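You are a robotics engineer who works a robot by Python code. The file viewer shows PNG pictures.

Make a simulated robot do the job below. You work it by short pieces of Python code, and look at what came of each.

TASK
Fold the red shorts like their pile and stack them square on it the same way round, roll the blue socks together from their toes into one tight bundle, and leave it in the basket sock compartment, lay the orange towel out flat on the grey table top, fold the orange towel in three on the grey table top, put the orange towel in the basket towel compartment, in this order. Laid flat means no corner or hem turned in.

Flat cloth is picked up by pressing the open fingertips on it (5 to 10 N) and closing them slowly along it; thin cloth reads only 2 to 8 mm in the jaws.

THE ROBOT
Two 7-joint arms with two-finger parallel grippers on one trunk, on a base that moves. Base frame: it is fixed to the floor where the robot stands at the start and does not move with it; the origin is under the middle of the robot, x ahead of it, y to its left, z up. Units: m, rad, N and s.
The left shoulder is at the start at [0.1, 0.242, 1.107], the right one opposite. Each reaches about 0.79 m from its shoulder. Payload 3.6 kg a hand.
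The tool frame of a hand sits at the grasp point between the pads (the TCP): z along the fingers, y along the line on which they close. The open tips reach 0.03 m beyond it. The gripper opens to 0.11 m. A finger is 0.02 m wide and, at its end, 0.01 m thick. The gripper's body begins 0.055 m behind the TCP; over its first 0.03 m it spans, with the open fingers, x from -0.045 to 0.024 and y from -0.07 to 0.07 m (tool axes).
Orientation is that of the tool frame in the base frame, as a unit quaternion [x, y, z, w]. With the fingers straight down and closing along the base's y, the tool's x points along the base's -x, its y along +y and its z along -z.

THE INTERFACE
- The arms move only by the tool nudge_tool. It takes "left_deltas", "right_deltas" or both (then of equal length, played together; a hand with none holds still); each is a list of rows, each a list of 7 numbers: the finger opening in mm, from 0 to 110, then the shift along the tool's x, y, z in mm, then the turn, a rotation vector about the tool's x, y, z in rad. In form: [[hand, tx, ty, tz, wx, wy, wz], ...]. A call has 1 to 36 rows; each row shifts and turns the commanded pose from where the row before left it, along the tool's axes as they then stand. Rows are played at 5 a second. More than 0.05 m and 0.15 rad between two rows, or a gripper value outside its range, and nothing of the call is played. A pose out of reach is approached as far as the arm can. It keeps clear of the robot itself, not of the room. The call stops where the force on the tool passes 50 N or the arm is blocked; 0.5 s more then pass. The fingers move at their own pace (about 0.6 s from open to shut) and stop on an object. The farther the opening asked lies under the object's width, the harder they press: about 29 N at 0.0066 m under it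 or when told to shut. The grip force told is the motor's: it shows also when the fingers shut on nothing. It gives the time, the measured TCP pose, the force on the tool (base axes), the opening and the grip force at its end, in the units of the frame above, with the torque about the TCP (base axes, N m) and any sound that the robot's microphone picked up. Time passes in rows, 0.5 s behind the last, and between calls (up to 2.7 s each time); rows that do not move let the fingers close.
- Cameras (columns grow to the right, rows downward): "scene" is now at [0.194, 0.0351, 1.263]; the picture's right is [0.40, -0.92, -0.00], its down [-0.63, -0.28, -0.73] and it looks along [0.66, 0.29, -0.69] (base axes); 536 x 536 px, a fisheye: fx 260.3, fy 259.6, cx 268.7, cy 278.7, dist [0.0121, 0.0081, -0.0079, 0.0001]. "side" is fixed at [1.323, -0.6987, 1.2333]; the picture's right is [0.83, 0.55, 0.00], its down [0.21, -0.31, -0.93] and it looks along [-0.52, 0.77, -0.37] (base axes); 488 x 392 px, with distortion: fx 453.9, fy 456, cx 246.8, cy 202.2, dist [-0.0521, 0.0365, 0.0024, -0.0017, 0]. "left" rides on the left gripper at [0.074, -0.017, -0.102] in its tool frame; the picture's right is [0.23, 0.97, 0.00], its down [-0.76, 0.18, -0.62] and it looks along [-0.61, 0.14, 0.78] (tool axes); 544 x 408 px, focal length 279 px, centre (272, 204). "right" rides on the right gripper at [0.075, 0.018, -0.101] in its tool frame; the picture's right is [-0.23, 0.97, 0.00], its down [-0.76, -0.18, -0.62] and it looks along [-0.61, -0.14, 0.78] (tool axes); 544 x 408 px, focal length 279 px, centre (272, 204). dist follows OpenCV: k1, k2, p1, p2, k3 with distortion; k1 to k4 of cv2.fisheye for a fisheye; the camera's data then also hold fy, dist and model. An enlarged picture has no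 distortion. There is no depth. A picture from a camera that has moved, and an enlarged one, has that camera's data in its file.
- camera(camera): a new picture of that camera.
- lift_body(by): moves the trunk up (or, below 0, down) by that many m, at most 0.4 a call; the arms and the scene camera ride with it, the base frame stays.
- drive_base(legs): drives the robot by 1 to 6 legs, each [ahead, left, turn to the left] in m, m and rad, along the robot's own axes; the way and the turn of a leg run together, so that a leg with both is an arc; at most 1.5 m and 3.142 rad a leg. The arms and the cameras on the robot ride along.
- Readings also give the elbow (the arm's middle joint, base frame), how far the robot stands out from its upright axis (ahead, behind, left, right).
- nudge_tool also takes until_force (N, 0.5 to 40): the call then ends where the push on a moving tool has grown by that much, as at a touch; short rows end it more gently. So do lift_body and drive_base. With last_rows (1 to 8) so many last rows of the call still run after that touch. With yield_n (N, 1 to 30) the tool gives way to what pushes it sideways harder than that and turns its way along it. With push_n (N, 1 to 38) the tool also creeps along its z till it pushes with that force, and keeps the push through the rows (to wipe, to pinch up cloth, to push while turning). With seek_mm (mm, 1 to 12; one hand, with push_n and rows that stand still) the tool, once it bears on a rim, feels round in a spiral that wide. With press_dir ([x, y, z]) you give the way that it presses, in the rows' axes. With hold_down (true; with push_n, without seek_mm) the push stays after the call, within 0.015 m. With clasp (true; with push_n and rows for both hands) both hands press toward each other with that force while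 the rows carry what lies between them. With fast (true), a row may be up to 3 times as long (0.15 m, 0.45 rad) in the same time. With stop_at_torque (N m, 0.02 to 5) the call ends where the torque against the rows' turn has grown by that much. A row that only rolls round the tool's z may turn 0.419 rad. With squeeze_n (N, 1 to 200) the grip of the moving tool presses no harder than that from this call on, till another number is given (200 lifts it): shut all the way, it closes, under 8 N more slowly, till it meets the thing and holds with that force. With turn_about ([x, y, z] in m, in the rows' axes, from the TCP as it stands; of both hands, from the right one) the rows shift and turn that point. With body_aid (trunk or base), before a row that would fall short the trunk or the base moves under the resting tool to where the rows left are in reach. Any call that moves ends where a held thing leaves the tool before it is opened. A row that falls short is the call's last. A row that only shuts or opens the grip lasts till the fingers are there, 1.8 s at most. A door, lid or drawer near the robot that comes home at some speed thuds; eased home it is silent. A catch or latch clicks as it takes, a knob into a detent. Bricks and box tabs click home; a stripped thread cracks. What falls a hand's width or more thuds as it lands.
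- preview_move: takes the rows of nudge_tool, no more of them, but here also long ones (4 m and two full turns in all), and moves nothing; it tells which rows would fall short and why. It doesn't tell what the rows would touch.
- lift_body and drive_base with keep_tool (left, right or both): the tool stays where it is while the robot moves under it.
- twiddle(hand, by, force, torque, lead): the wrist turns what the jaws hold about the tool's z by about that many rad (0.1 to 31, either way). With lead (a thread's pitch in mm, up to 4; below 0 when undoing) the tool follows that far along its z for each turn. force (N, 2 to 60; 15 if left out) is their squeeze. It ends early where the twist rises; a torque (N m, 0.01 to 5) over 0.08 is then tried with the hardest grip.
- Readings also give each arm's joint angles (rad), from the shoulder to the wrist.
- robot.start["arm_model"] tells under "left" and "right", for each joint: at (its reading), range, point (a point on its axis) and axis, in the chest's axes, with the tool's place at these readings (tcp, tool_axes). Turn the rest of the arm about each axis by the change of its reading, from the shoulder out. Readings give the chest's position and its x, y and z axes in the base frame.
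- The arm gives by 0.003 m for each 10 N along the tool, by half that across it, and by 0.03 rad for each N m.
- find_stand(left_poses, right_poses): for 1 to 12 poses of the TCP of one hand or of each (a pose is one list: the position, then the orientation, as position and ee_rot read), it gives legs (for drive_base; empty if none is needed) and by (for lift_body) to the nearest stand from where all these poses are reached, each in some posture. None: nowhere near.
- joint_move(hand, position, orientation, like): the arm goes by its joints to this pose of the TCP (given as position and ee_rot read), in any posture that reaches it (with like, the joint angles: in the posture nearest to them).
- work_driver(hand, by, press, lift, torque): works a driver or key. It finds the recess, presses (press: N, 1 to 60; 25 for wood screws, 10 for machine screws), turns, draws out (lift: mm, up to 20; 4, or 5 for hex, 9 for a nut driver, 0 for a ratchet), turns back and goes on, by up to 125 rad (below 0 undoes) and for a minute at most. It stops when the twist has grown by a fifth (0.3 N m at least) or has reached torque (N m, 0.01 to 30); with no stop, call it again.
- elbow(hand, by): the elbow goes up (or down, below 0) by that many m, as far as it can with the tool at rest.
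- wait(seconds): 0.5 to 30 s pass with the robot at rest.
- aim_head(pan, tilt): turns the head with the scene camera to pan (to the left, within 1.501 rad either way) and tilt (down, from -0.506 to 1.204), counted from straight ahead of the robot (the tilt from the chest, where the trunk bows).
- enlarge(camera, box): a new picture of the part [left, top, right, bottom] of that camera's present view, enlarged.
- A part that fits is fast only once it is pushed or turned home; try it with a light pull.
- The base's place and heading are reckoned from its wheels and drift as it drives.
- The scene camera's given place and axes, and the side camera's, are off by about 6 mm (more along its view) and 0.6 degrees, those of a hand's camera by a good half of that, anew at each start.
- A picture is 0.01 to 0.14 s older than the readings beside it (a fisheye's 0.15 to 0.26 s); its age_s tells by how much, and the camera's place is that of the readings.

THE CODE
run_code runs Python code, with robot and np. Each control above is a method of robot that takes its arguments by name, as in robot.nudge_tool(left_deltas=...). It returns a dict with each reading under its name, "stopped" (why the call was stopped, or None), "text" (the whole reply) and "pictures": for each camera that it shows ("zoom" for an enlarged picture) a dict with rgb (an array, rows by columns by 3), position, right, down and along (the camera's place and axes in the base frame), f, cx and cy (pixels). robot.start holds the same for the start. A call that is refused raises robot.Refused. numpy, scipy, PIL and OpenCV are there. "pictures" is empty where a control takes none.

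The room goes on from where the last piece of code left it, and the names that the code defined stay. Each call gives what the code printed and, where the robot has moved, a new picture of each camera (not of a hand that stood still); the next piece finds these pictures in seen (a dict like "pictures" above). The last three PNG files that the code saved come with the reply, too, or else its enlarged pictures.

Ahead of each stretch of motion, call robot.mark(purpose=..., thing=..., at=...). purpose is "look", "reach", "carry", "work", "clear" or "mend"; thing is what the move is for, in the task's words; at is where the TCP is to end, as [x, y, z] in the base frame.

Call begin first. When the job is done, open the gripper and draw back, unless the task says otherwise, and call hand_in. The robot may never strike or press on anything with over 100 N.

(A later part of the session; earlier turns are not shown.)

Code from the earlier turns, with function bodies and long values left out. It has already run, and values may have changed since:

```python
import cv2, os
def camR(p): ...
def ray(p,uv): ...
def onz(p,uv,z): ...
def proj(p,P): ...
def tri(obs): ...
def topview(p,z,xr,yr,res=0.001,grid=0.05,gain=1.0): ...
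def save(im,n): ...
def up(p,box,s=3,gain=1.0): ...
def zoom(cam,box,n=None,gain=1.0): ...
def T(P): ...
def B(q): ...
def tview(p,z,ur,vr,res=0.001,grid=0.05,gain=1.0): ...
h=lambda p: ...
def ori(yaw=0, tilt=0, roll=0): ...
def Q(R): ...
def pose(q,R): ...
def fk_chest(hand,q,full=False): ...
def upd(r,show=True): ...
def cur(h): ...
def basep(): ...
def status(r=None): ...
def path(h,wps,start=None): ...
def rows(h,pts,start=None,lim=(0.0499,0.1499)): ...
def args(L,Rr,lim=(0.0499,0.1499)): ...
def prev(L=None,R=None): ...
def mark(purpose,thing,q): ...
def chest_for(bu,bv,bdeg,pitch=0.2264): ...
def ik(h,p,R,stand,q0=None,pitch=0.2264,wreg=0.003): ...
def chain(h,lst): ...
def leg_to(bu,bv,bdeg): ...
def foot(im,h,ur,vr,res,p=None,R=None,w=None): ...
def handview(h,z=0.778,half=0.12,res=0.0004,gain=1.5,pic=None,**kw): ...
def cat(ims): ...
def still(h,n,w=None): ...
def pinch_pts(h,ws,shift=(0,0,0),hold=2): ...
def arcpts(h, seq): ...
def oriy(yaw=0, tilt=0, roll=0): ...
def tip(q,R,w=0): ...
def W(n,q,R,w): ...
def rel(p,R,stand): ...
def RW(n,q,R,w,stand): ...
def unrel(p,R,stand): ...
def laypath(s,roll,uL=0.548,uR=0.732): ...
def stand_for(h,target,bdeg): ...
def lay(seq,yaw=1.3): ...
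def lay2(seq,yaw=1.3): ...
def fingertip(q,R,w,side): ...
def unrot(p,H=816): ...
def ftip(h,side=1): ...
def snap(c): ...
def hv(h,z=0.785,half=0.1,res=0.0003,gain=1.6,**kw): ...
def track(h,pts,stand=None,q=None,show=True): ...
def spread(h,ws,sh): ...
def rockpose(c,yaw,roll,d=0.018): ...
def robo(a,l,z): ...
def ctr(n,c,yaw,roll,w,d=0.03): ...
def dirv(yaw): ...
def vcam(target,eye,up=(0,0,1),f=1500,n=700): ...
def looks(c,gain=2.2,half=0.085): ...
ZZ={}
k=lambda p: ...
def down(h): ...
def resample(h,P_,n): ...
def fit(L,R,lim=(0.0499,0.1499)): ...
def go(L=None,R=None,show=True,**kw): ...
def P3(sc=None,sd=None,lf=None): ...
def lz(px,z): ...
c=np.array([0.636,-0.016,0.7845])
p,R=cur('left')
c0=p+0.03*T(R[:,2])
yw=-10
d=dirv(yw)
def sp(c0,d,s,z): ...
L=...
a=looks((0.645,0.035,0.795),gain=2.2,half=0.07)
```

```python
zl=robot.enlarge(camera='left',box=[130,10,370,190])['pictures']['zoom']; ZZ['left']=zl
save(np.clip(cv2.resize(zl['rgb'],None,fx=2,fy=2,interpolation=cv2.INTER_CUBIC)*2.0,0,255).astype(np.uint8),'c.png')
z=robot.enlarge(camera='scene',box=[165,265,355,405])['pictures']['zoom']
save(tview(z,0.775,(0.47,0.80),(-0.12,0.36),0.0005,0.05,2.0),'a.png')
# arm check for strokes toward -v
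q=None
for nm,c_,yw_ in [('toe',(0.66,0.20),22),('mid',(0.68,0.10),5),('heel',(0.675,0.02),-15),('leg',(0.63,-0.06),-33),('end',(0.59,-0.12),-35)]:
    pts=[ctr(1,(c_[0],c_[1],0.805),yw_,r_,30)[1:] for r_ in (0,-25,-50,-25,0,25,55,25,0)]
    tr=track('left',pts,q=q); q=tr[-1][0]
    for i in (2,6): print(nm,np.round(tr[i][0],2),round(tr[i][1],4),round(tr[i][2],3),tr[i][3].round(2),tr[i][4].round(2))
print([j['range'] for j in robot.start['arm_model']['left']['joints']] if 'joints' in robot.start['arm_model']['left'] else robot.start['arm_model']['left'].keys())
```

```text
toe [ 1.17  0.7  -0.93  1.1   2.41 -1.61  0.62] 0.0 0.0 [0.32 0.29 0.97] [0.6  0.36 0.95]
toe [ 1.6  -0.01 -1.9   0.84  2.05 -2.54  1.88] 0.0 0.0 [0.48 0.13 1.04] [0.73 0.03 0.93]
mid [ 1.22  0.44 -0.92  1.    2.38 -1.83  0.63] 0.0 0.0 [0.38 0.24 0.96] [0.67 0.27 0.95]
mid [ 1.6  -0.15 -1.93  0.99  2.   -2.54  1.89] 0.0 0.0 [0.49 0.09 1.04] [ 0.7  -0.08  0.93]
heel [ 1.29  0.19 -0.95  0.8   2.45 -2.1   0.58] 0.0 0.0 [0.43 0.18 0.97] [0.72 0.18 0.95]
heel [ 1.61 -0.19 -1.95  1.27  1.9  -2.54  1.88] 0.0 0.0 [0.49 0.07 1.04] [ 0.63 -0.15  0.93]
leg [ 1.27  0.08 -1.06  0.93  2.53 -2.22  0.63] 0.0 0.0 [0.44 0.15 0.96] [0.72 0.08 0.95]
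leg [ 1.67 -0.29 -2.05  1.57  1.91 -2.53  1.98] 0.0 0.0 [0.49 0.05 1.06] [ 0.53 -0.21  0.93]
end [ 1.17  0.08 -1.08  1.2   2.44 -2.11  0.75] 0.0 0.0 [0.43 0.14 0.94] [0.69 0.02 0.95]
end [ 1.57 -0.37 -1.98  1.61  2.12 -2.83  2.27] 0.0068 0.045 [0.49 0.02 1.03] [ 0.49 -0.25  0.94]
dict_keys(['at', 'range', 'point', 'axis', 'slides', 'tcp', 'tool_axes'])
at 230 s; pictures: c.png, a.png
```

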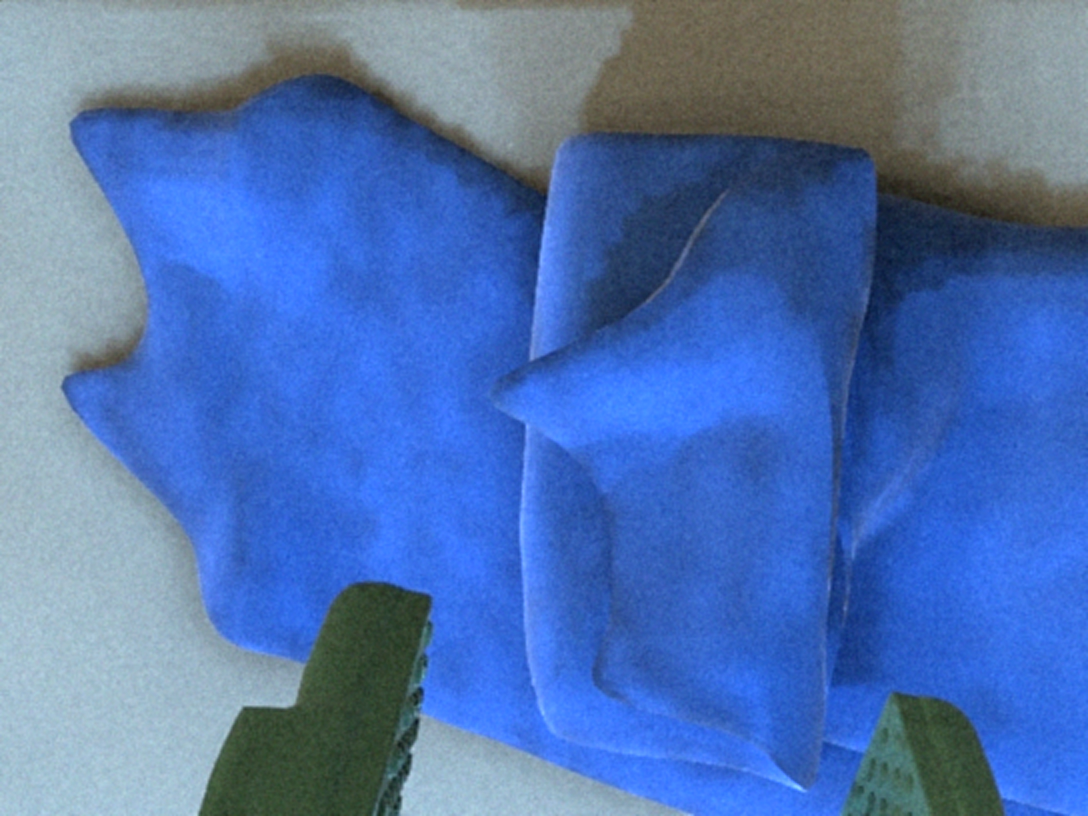

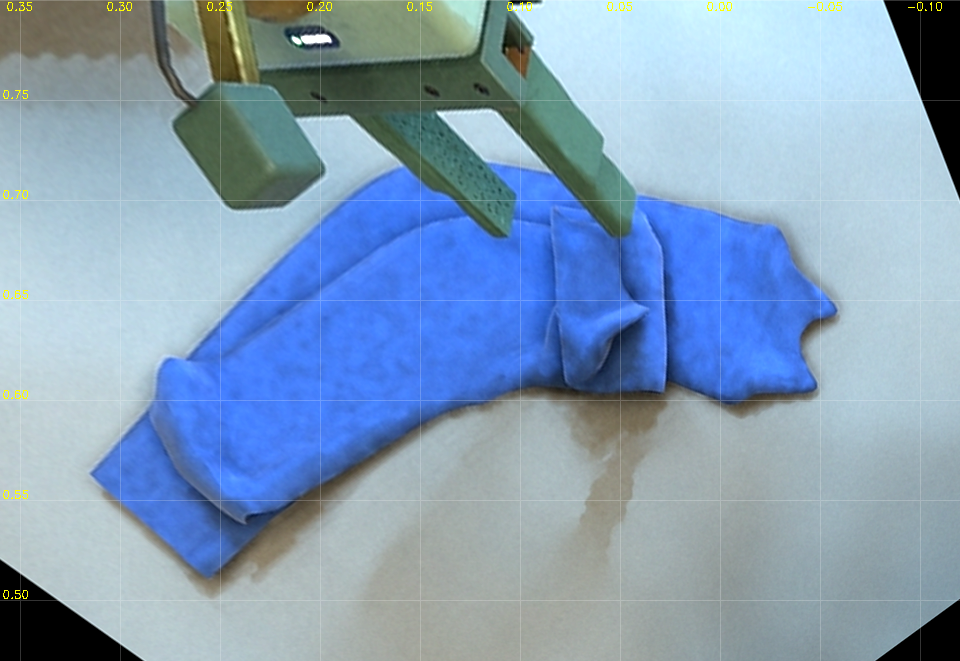

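```python
for n,a in dict(upN=((128,443),(917,262),(872,155)),upF=((317,178),(1262,240),(805,790)),spikeN=((366,419),(1030,317),(495,397)),lowN=((292,564),(880,403),(570,137)),lowF=((465,270),(1195,422),(550,735)),botF=((738,647),None,(64,385))).items():
    print(n,P3(*a), P3(a[0],None,a[2]))
zl=ZZ['left']
for n,px,z in [('botN',(72,125),.781),('botF',(64,385),.781),('notch',(146,300),.781),('shN',(320,75),.782),('shF',(225,640),.782),('upM',(838,450),.808),('lowM',(525,450),.795)]: print(n,lz(px,z))
```

```text
upN (array([0.5963, 0.0678, 0.7862]), [0.0057, 0.0063, 0.0015]) (array([0.597 , 0.0687, 0.7939]), [0.0018, 0.0018])
upF (array([0.6748, 0.0712, 0.7999]), [0.0036, 0.0087, 0.0054]) (array([0.6819, 0.0743, 0.7961]), [0.0001, 0.0001])
spikeN (array([0.6322, 0.0254, 0.7926]), [0.0044, 0.0026, 0.0039]) (array([0.6271, 0.0261, 0.8045]), [0.0008, 0.0008])
lowN (array([0.6016, 0.0262, 0.7705]), [0.0057, 0.0041, 0.0021]) (array([0.6002, 0.0275, 0.7807]), [0.0021, 0.0021])
lowF (array([0.6809, 0.0282, 0.782 ]), [0.0098, 0.0159, 0.0071]) (array([0.6806, 0.0323, 0.7952]), [0.0004, 0.0004])
botF (array([ 0.6425, -0.0589,  0.7776]), [0.0004, 0.0004]) (array([ 0.6425, -0.0589,  0.7776]), [0.0004, 0.0004])
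botN [ 0.6034 -0.0461  0.781 ]
botF [ 0.6409 -0.056   0.781 ]
notch [ 0.6261 -0.0385  0.781 ]
shN [ 0.5941 -0.0061  0.782 ]
shF [ 0.6817 -0.0326  0.782 ]
upM [0.6259 0.0722 0.808 ]
lowM [0.6359 0.0275 0.795 ]
at 230 s; pictures: none, as the robot has not moved
```

```python
mark('mend','blue socks',(0.632,-0.015,0.845))
R=oriy(-6,0,-25)
def FT(n,q,R,w,side): return (n,fingertip(q,R,w,side),R,w)
L=path('left',[FT(3,(0.645,0.094,0.7925),R,56,1),FT(4,(0.641,0.055,0.7925),R,60,1),FT(4,(0.637,0.020,0.7935),oriy(-8,0,-22),60,1),ctr(3,(0.633,-0.014,0.822),-10,-3,54)])
go(L)
a=looks((0.635,0.0,0.79),gain=2.2,half=0.08); save(a,'b.png')
save(hv('left',0.785,0.09,0.0003,2.0),'c.png')
```

```text
> left joints allow a turn about the tool's z of: [4.712, -2.443]
left p [ 0.6328 -0.0125  0.8524] z [-0.01 -0.05 -1.  ] y [ 0.18  0.98 -0.05] w 0.0554 gf 0.0 F [-0.  -0.4 -0.1] q [ 1.57  0.28 -1.49  1.62  2.   -1.89  1.36] elb [0.44 0.21 1.04]
right p [ 0.6987 -0.4208  0.9997] z [-0. -0. -1.] y [-0.09  1.   -0.  ] w 0.0499 gf 0.0 F [ 0.1  0.1 -0.2] q [ 2.41  1.42 -1.96  2.13 -2.11  2.13 -2.87] elb [ 0.54 -0.66  1.14]
t 233.3 base [ 0.1789 -0.2181 22.1323] chest [ 0.2574 -0.1861  1.1132]
at 233 s; pictures: scene, left, side, b.png, c.png
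```

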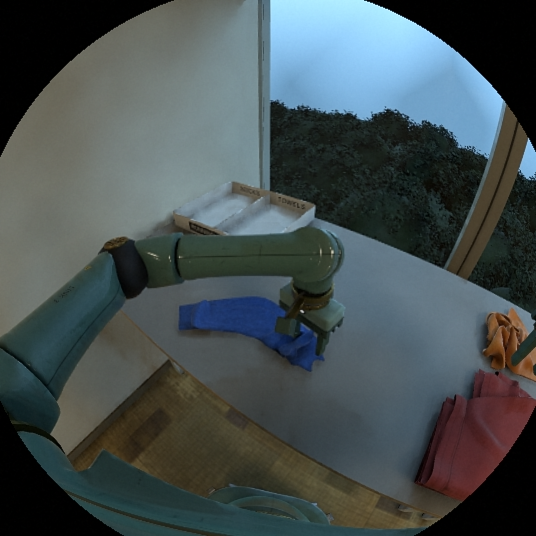

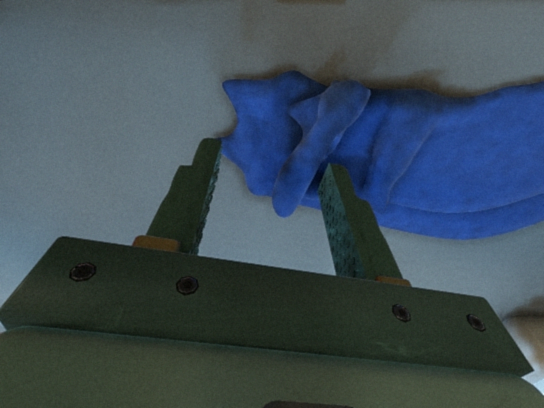

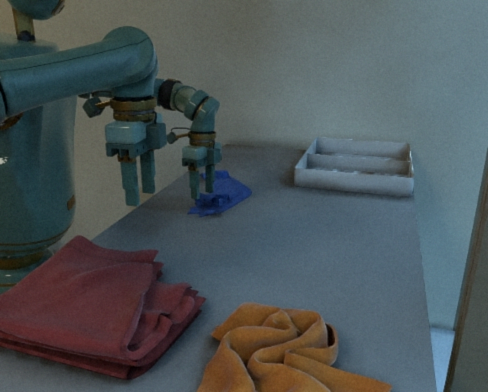

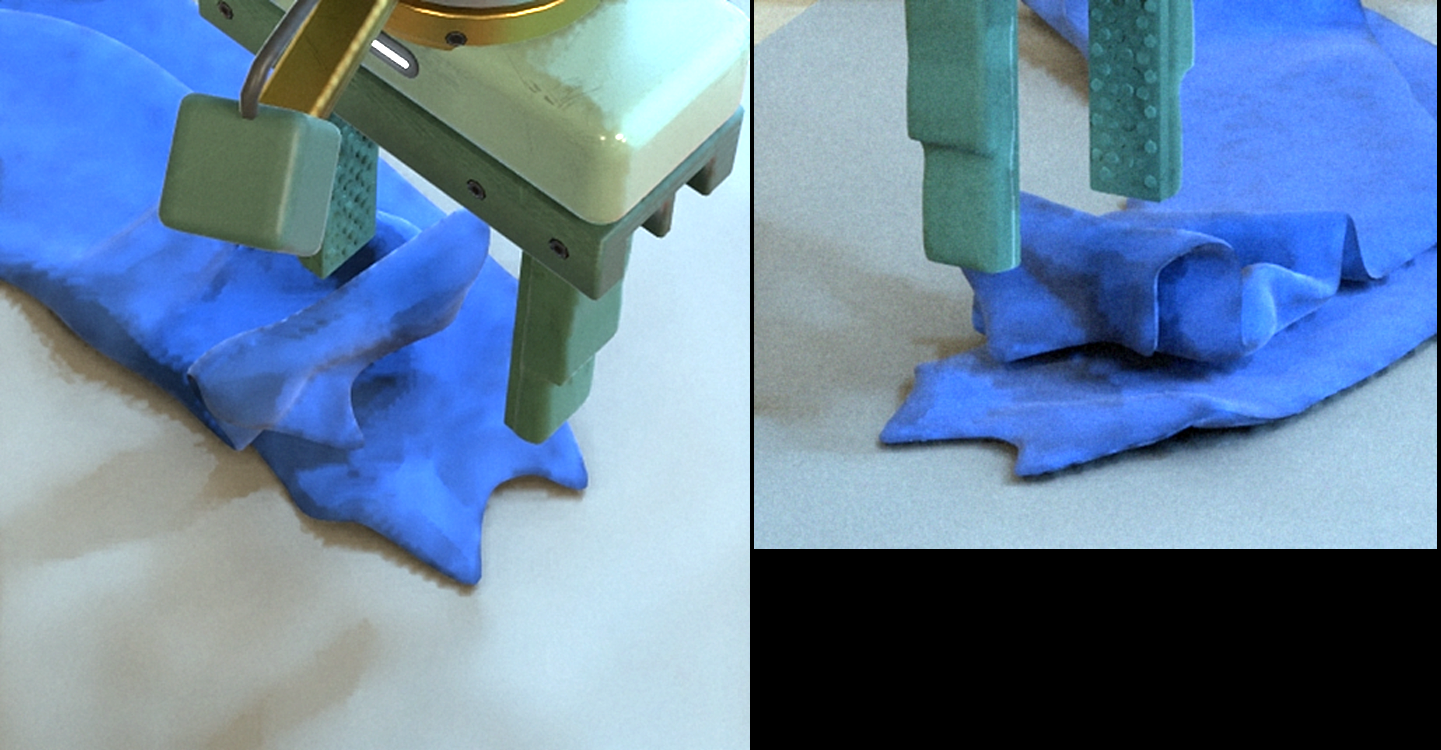

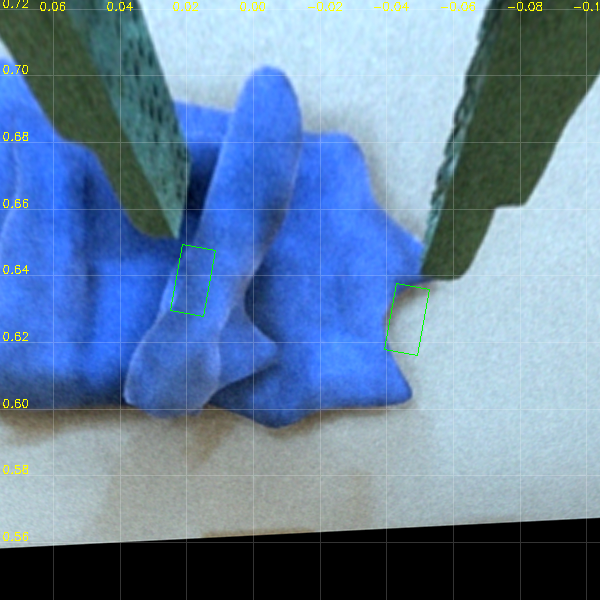

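```python
yw=-14; d=dirv(yw)
c=np.array([0.6385,-0.001,0.784])
mark('reach','blue socks',c+[0,0,0.03])
L=path('left',[ctr(3,c+[0,0.001,0.034],yw,0,62),ctr(4,c,yw,2.5,60)])
go(L,show=False)
L=still('left',4)+pinch_pts('left',(54,47,40,33,26,19,12,6,0),shift=0.006*d,hold=2)
go(L,push_n=8)
a=looks((0.635,0.0,0.79),gain=2.2,half=0.07); save(a,'b.png')
```

```text
> left joints allow a turn about the tool's z of: [4.363, -1.745]
left p [0.6399 0.0028 0.8114] z [ 0.    0.04 -1.  ] y [0.24 0.97 0.04] w 0.0065 gf 25.2 F [-1.1 -0.9  8.1] q [ 1.49  0.26 -1.52  1.55  1.87 -1.9   1.27] elb [0.44 0.2  1.02]
right p [ 0.6982 -0.4209  1.0001] z [-0. -0. -1.] y [-0.09  1.   -0.  ] w 0.0499 gf 0.1 F [0.3 0.2 0.2] q [ 2.41  1.42 -1.96  2.13 -2.11  2.12 -2.87] elb [ 0.54 -0.66  1.14]
t 238.5 base [ 0.1789 -0.2181 22.1323] chest [ 0.2566 -0.1862  1.1135]
at 239 s; pictures: scene, left, side, b.png
```

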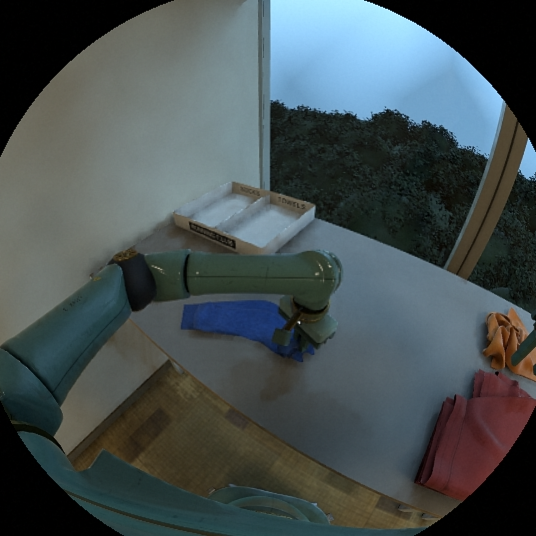

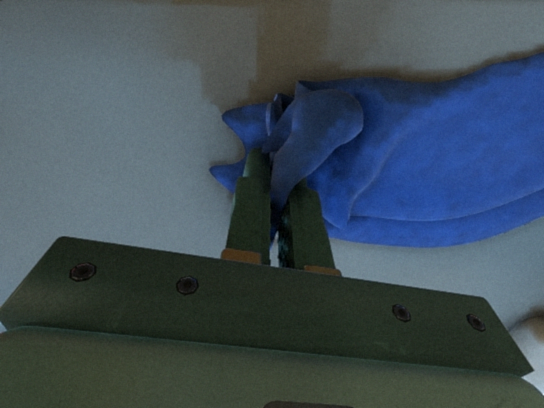

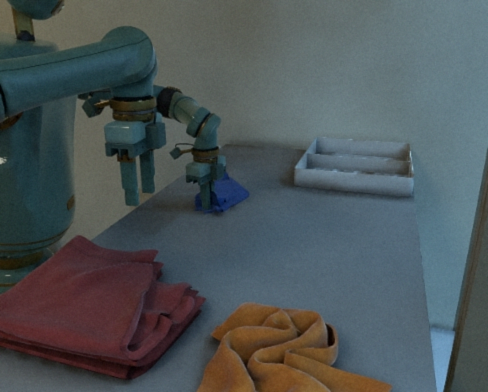

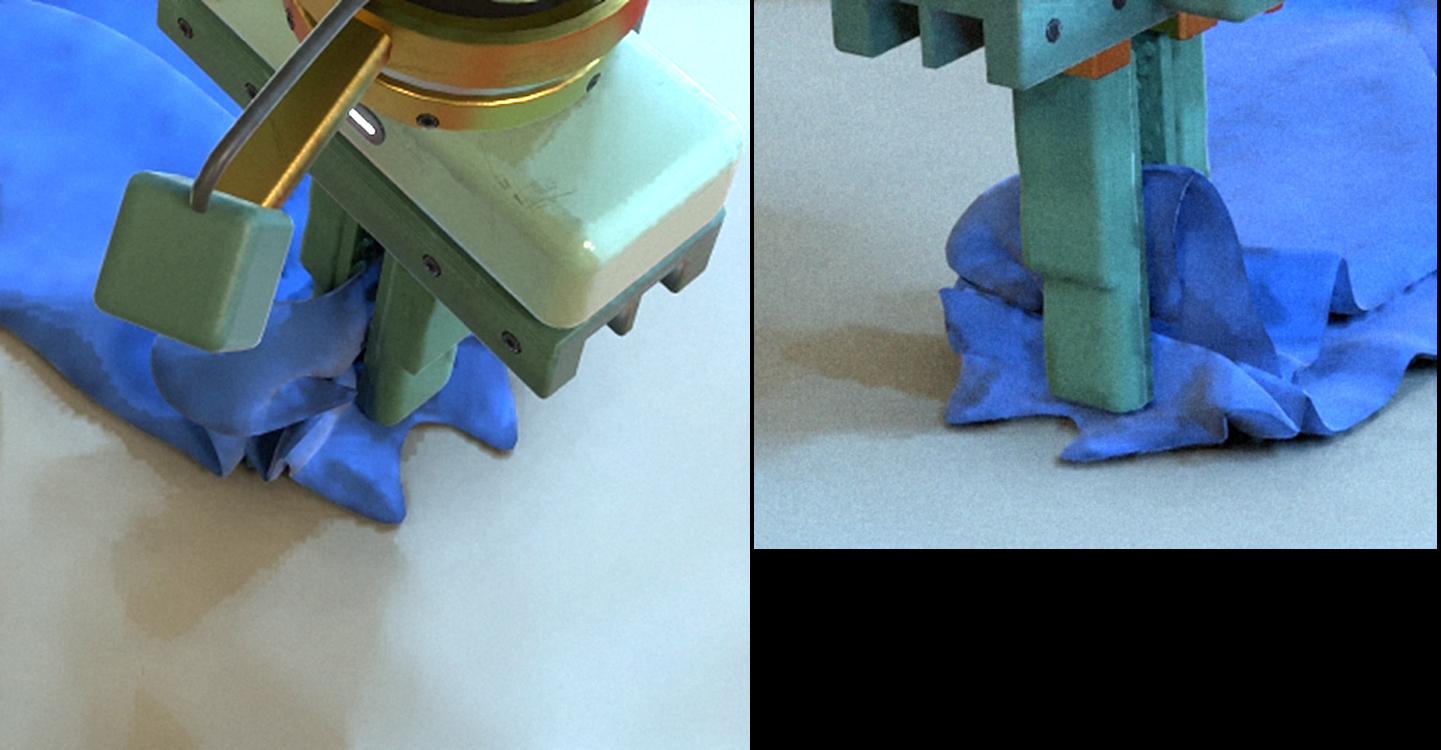

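```python
p,R=cur('left'); c0=p+0.03*T(R[:,2])
mark('work','blue socks',(0.625,-0.045,1.15))
L=path('left',[ctr(3,c0+[0,0.002,0.035],-12,-3,0),(6,(0.635,-0.01,1.0),oriy(-4,6,-15),0),(7,(0.622,-0.045,1.148),oriy(4,12,-30),0)])
prev(L); go(L[:3],show=False); status(); save(looks((0.635,0.0,0.81),gain=2.2,half=0.07),'a.png')
```

```text
PREVIEW: every row is in reach
left p [0.6394 0.009  0.8437] z [-0.01 -0.05 -1.  ] y [ 0.21  0.98 -0.05] w 0.0065 gf 25.3 F [-0.3 -0.2 -0.2] q [ 1.53  0.32 -1.47  1.59  1.97 -1.89  1.26] elb [0.43 0.22 1.03]
right p [ 0.6985 -0.4204  1.    ] z [-0. -0. -1.] y [-0.09  1.   -0.  ] w 0.0499 gf 0.1 F [ 0.1 -0.  -0.1] q [ 2.41  1.42 -1.96  2.13 -2.11  2.13 -2.87] elb [ 0.54 -0.66  1.14]
t 239.5 base [ 0.1789 -0.218  22.1323] chest [ 0.2572 -0.1855  1.1132]
at 240 s; pictures: scene, left, side, a.png
```

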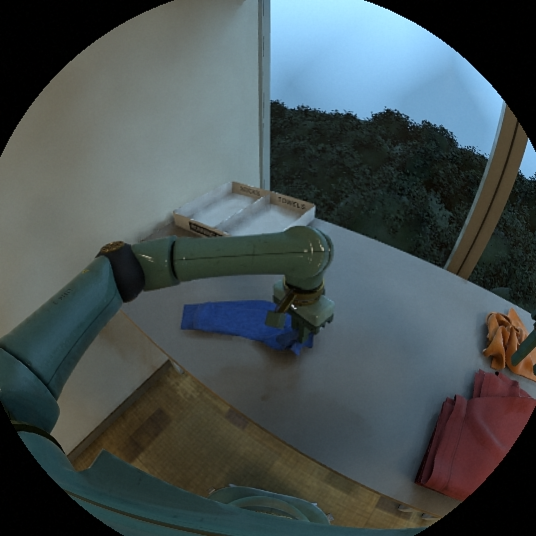

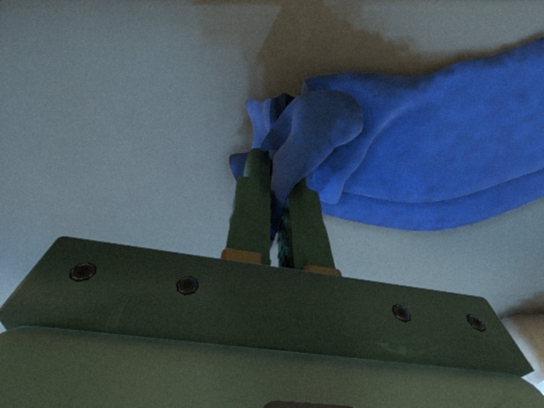

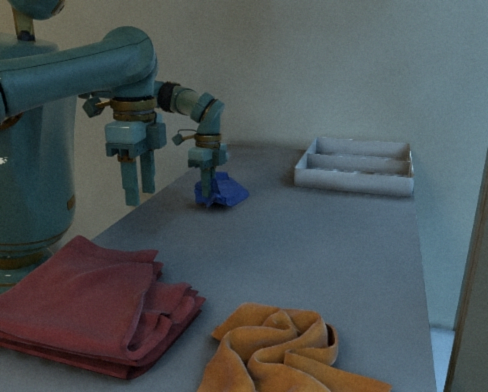

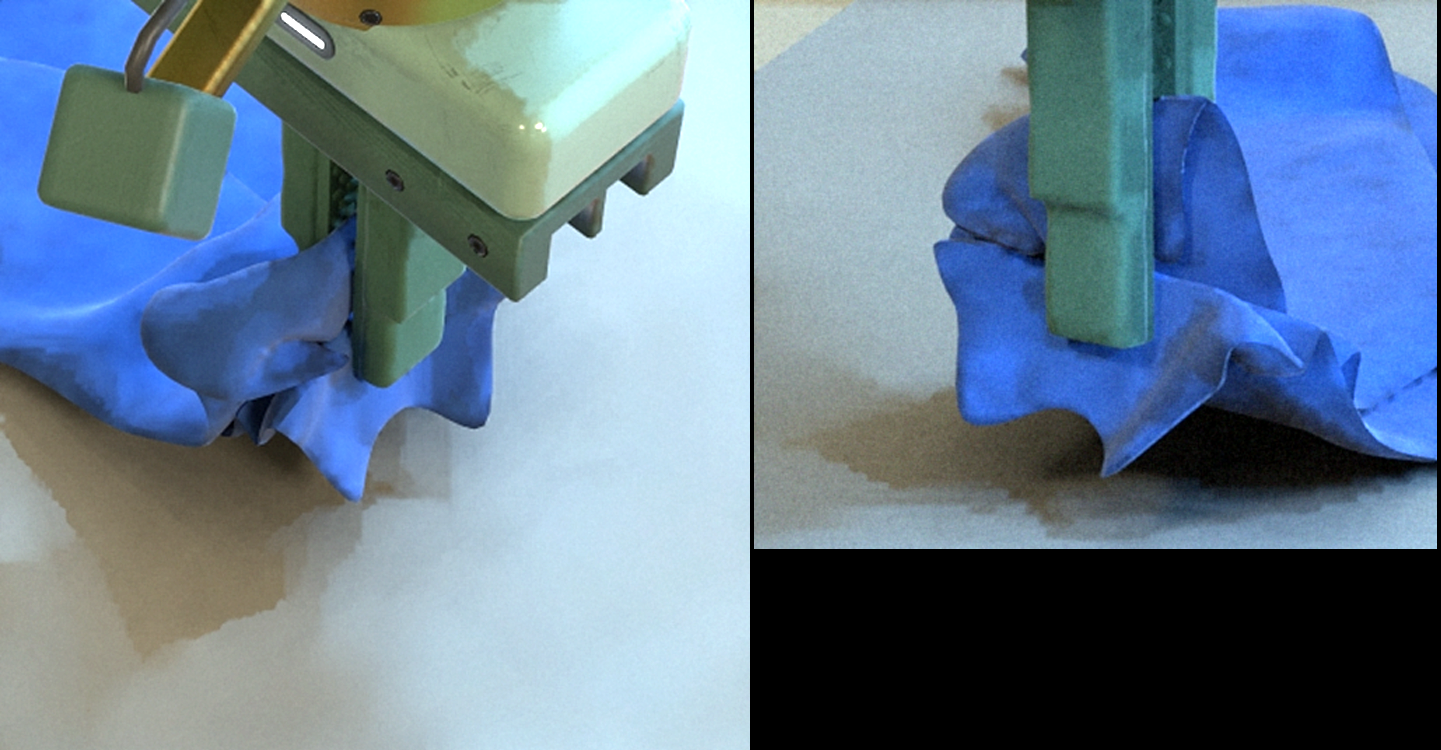

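```python
L=path('left',[(7,(0.635,-0.01,1.0),oriy(-4,6,-15),0),(8,(0.622,-0.045,1.148),oriy(4,12,-30),0)])
go(L)
zoom('side',[110,60,300,240],'a.png',2.0)
zoom('scene',[230,140,400,400],'b.png',2.0)
```

```text
> left joints allow a turn about the tool's z of: [5.411, -1.92]
left p [ 0.6231 -0.0443  1.1483] z [ 0.24 -0.48 -0.85] y [-0.06  0.86 -0.5 ] w 0.0060 gf 24.6 F [-0.4  0.2 -0.1] q [ 1.99  0.41 -1.16  1.7   2.43 -1.76  1.69] elb [0.42 0.25 1.18]
right p [ 0.6989 -0.4203  0.9998] z [-0. -0. -1.] y [-0.09  1.   -0.  ] w 0.0499 gf 0.1 F [ 0.2  0.1 -0.2] q [ 2.41  1.42 -1.96  2.13 -2.11  2.13 -2.87] elb [ 0.54 -0.66  1.14]
t 243.2 base [ 0.1789 -0.218  22.1323] chest [ 0.2577 -0.1854  1.1131]
at 244 s; pictures: scene, left, side, a.png, b.png
```

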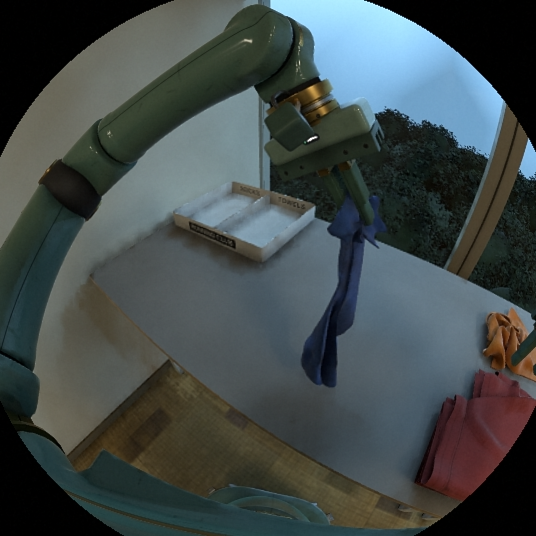

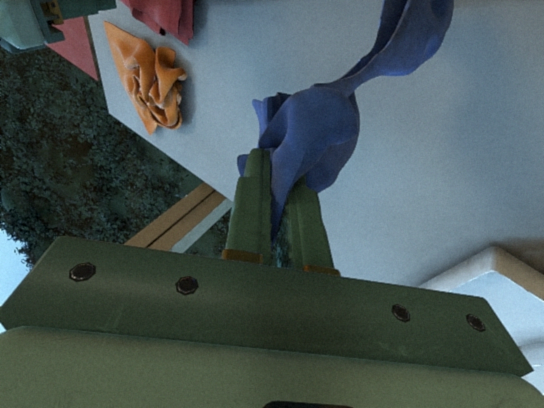

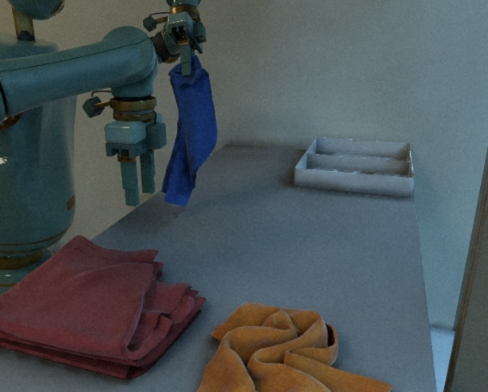

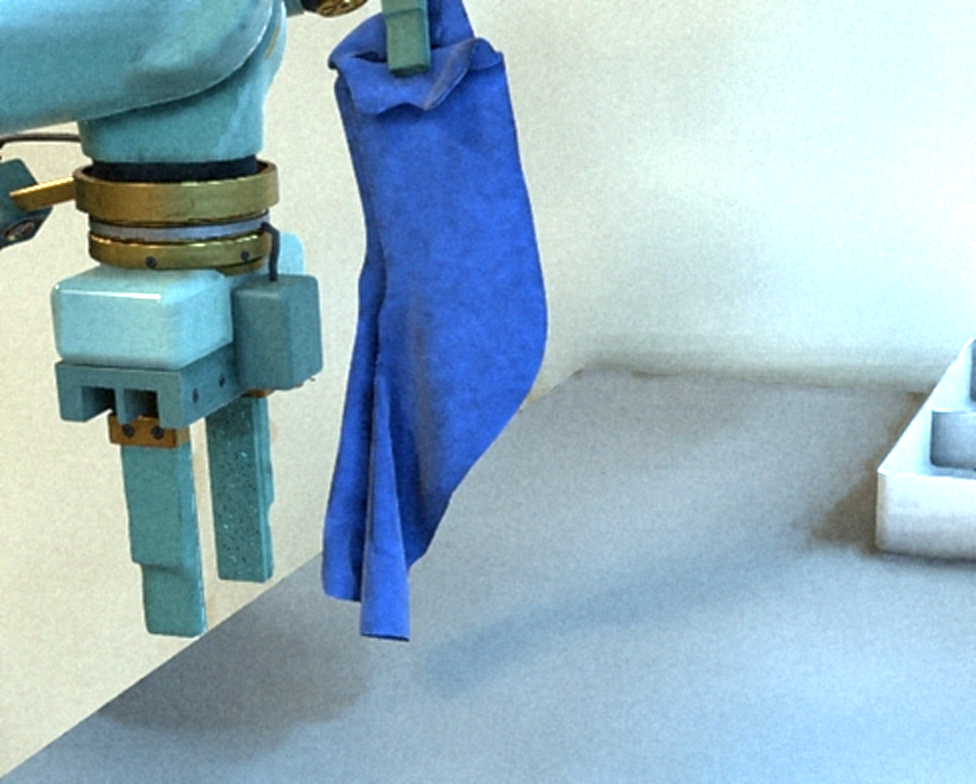

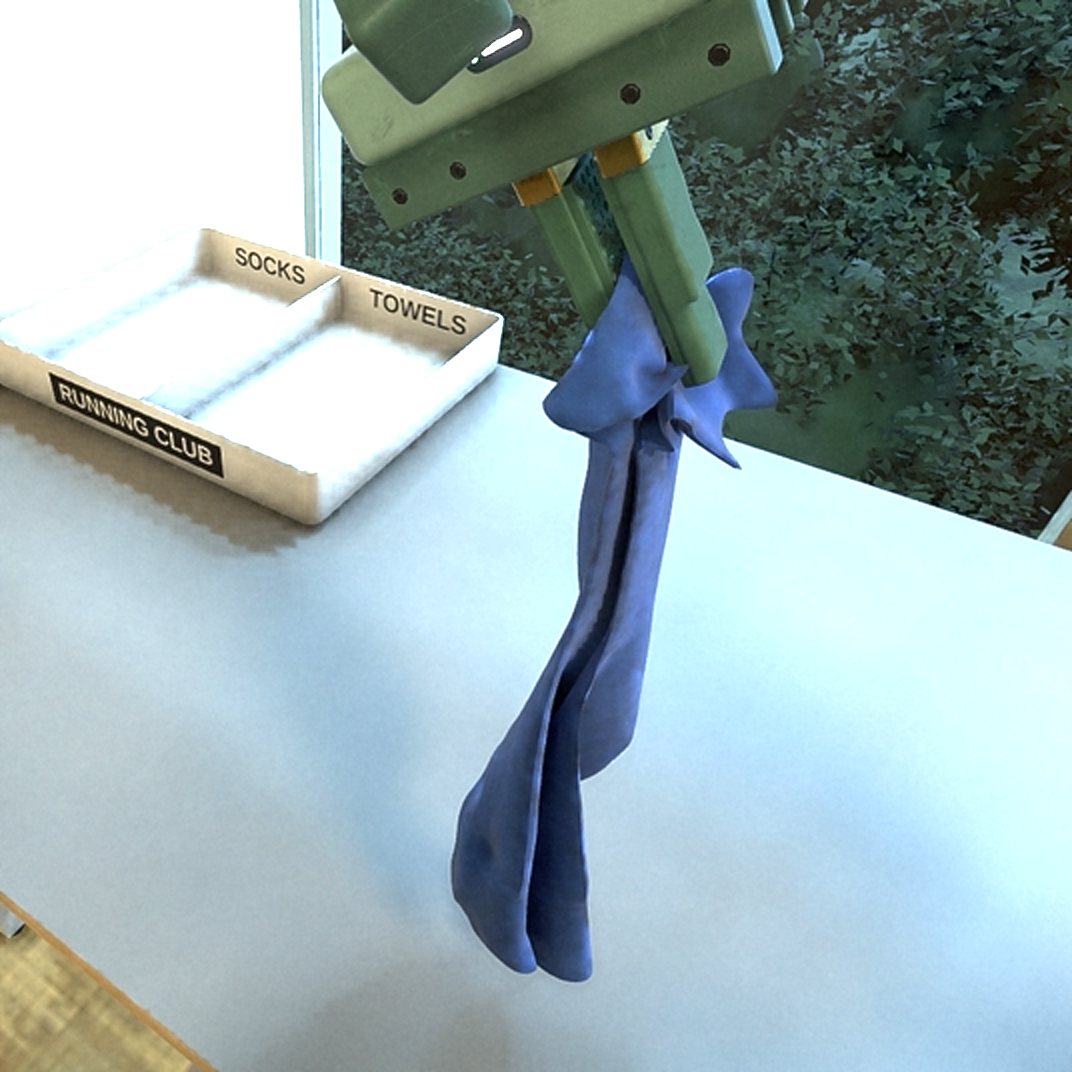

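```python
za=robot.enlarge(camera='side',box=[110,60,300,240])['pictures']['zoom']; zb=robot.enlarge(camera='scene',box=[230,140,400,400])['pictures']['zoom']
X,e=tri([(za,(392/2,638/2)),(zb,(575/2,978/2))]); print(T(X).round(3),e)
p,R=cur('left'); c0=p+0.03*T(R[:,2]); print(c0)
def cw(n,c,yaw,tilt,roll,w):
    R_=oriy(yaw,tilt,roll); return (n,np.array(c,float)-0.03*T(R_[:,2]),R_,w)
L=path('left',[cw(3,(0.630,-0.045,1.092),4,11,-32,0),cw(4,(0.630,0.02,1.055),6,9,-36,0),cw(7,(0.628,0.15,0.945),13,5,-45,0),cw(6,(0.624,0.235,0.852),19,1,-52,0),cw(3,(0.621,0.258,0.818),21,0,-54,0)])
prev(L)
```

```text
[ 0.6   -0.099  0.801] [0.011, 0.011]
[ 0.6303 -0.0586  1.1229]
PREVIEW: every row is in reach
at 246 s; pictures: scene, side, 483_zoom.png, 484_zoom.png
```

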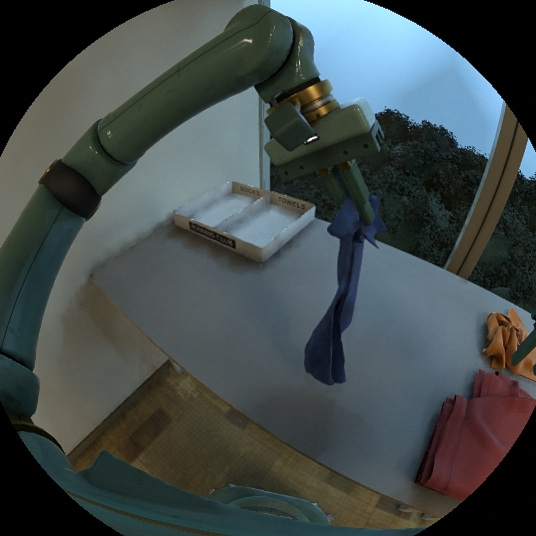

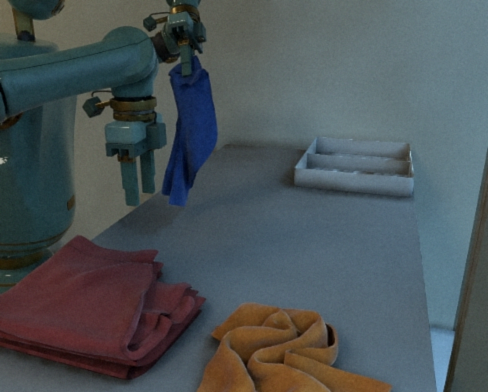

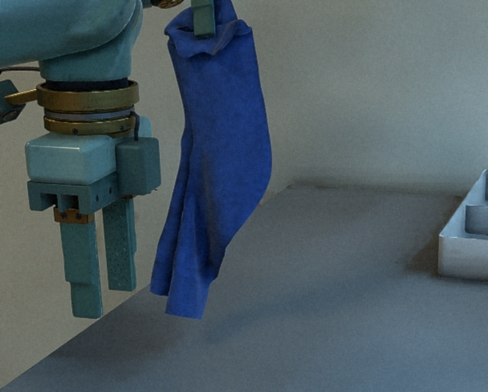

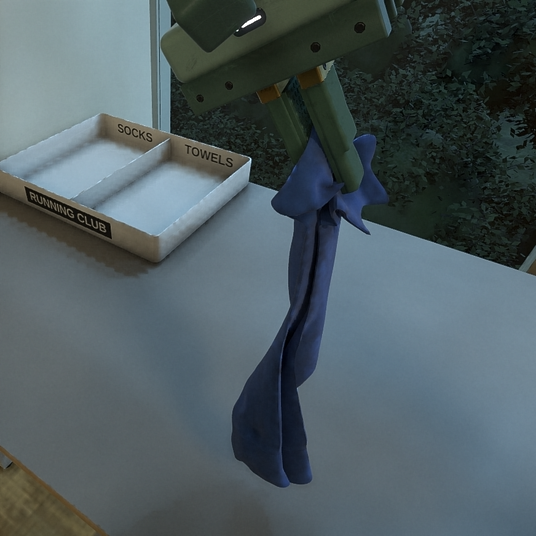

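```python
a=looks((0.60,-0.07,0.85),gain=2.6,half=0.095); save(a,'a.png')
pl=snap('left'); save(np.clip(cv2.resize(pl['rgb'],None,fx=2,fy=2,interpolation=cv2.INTER_CUBIC)*1.8,0,255).astype(np.uint8),'c.png')
```

```text
at 246 s; pictures: a.png, c.png
```

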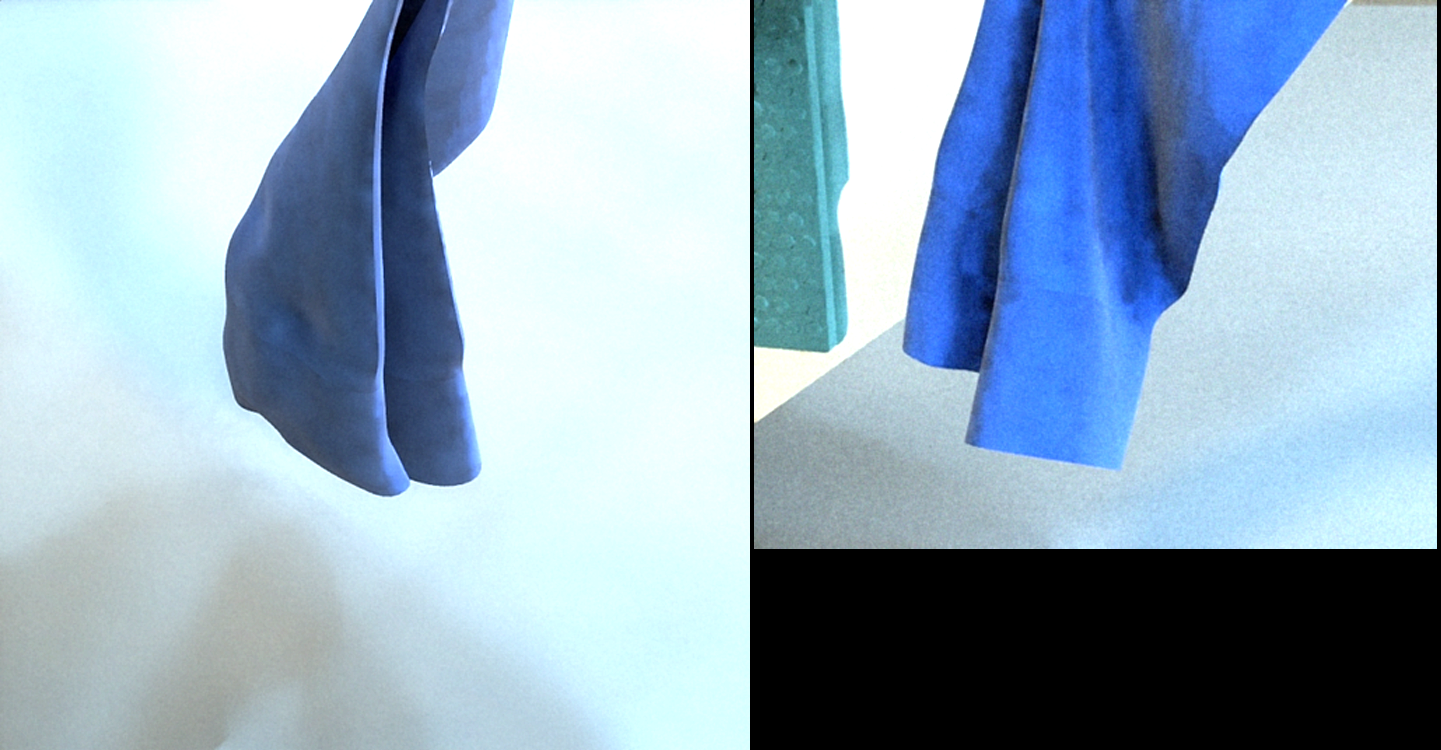

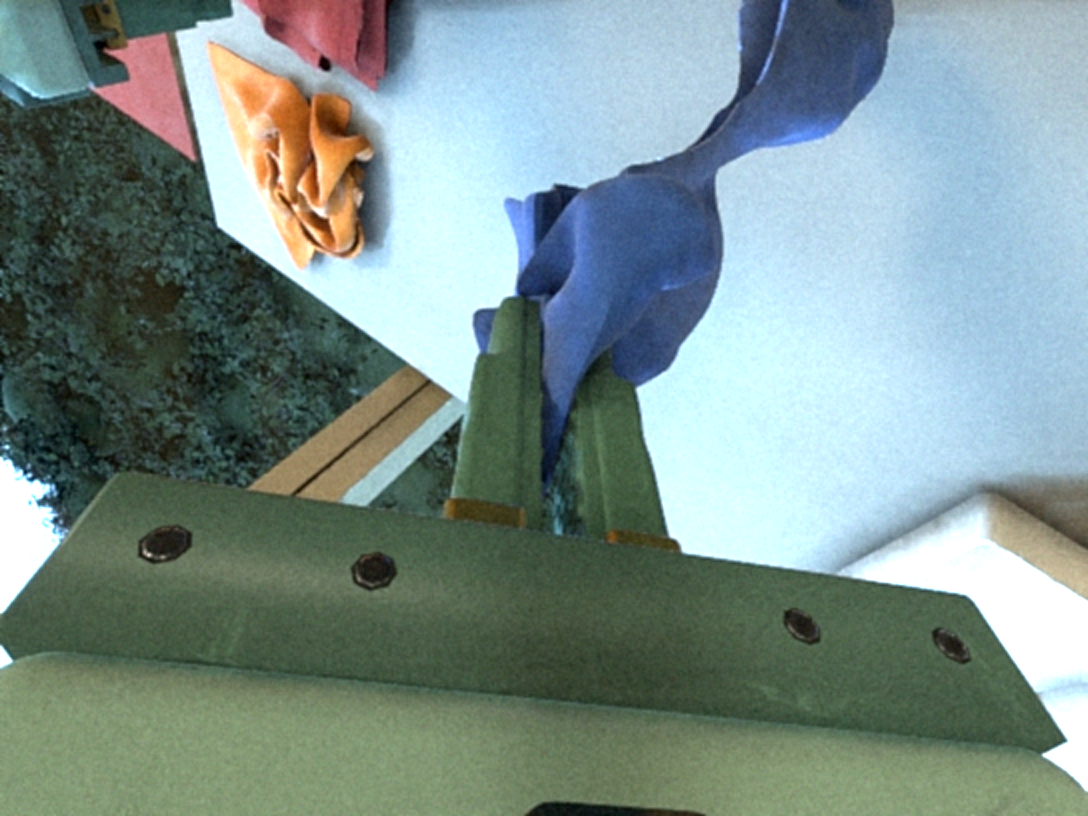

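```python
L=path('left',[cw(3,(0.628,-0.045,1.098),-10,11,-32,0),cw(4,(0.626,0.02,1.062),-10,9,-36,0),cw(7,(0.626,0.15,0.948),4,5,-45,0),cw(6,(0.624,0.235,0.852),17,1,-52,0),cw(3,(0.621,0.256,0.820),21,0,-54,0)])
mark('work','blue socks',L[-1][0])
go(L)
z=robot.enlarge(camera='scene',box=[175,250,365,410])['pictures']['zoom']
save(tview(z,0.775,(0.47,0.80),(-0.12,0.36),0.0005,0.05,2.0),'a.png')
a=looks((0.63,0.17,0.80),gain=2.2,half=0.14); save(a,'b.png')
```

```text
> left joints allow a turn about the tool's z of: [4.189, -2.618]
left p [0.612  0.279  0.8373] z [ 0.29 -0.75 -0.59] y [-0.21  0.55 -0.81] w 0.0058 gf 23.5 F [-0.2 -0.1  0.1] q [ 1.15  0.79 -0.87  1.01  2.59 -1.79  0.54] elb [0.29 0.31 0.98]
right p [ 0.6985 -0.4204  1.    ] z [-0. -0. -1.] y [-0.09  1.   -0.  ] w 0.0499 gf 0.1 F [ 0.2  0.1 -0.1] q [ 2.41  1.42 -1.96  2.13 -2.11  2.12 -2.87] elb [ 0.54 -0.66  1.14]
t 251.3 base [ 0.1789 -0.218  22.1323] chest [ 0.2571 -0.1855  1.1133]
at 252 s; pictures: scene, left, side, a.png, b.png
```

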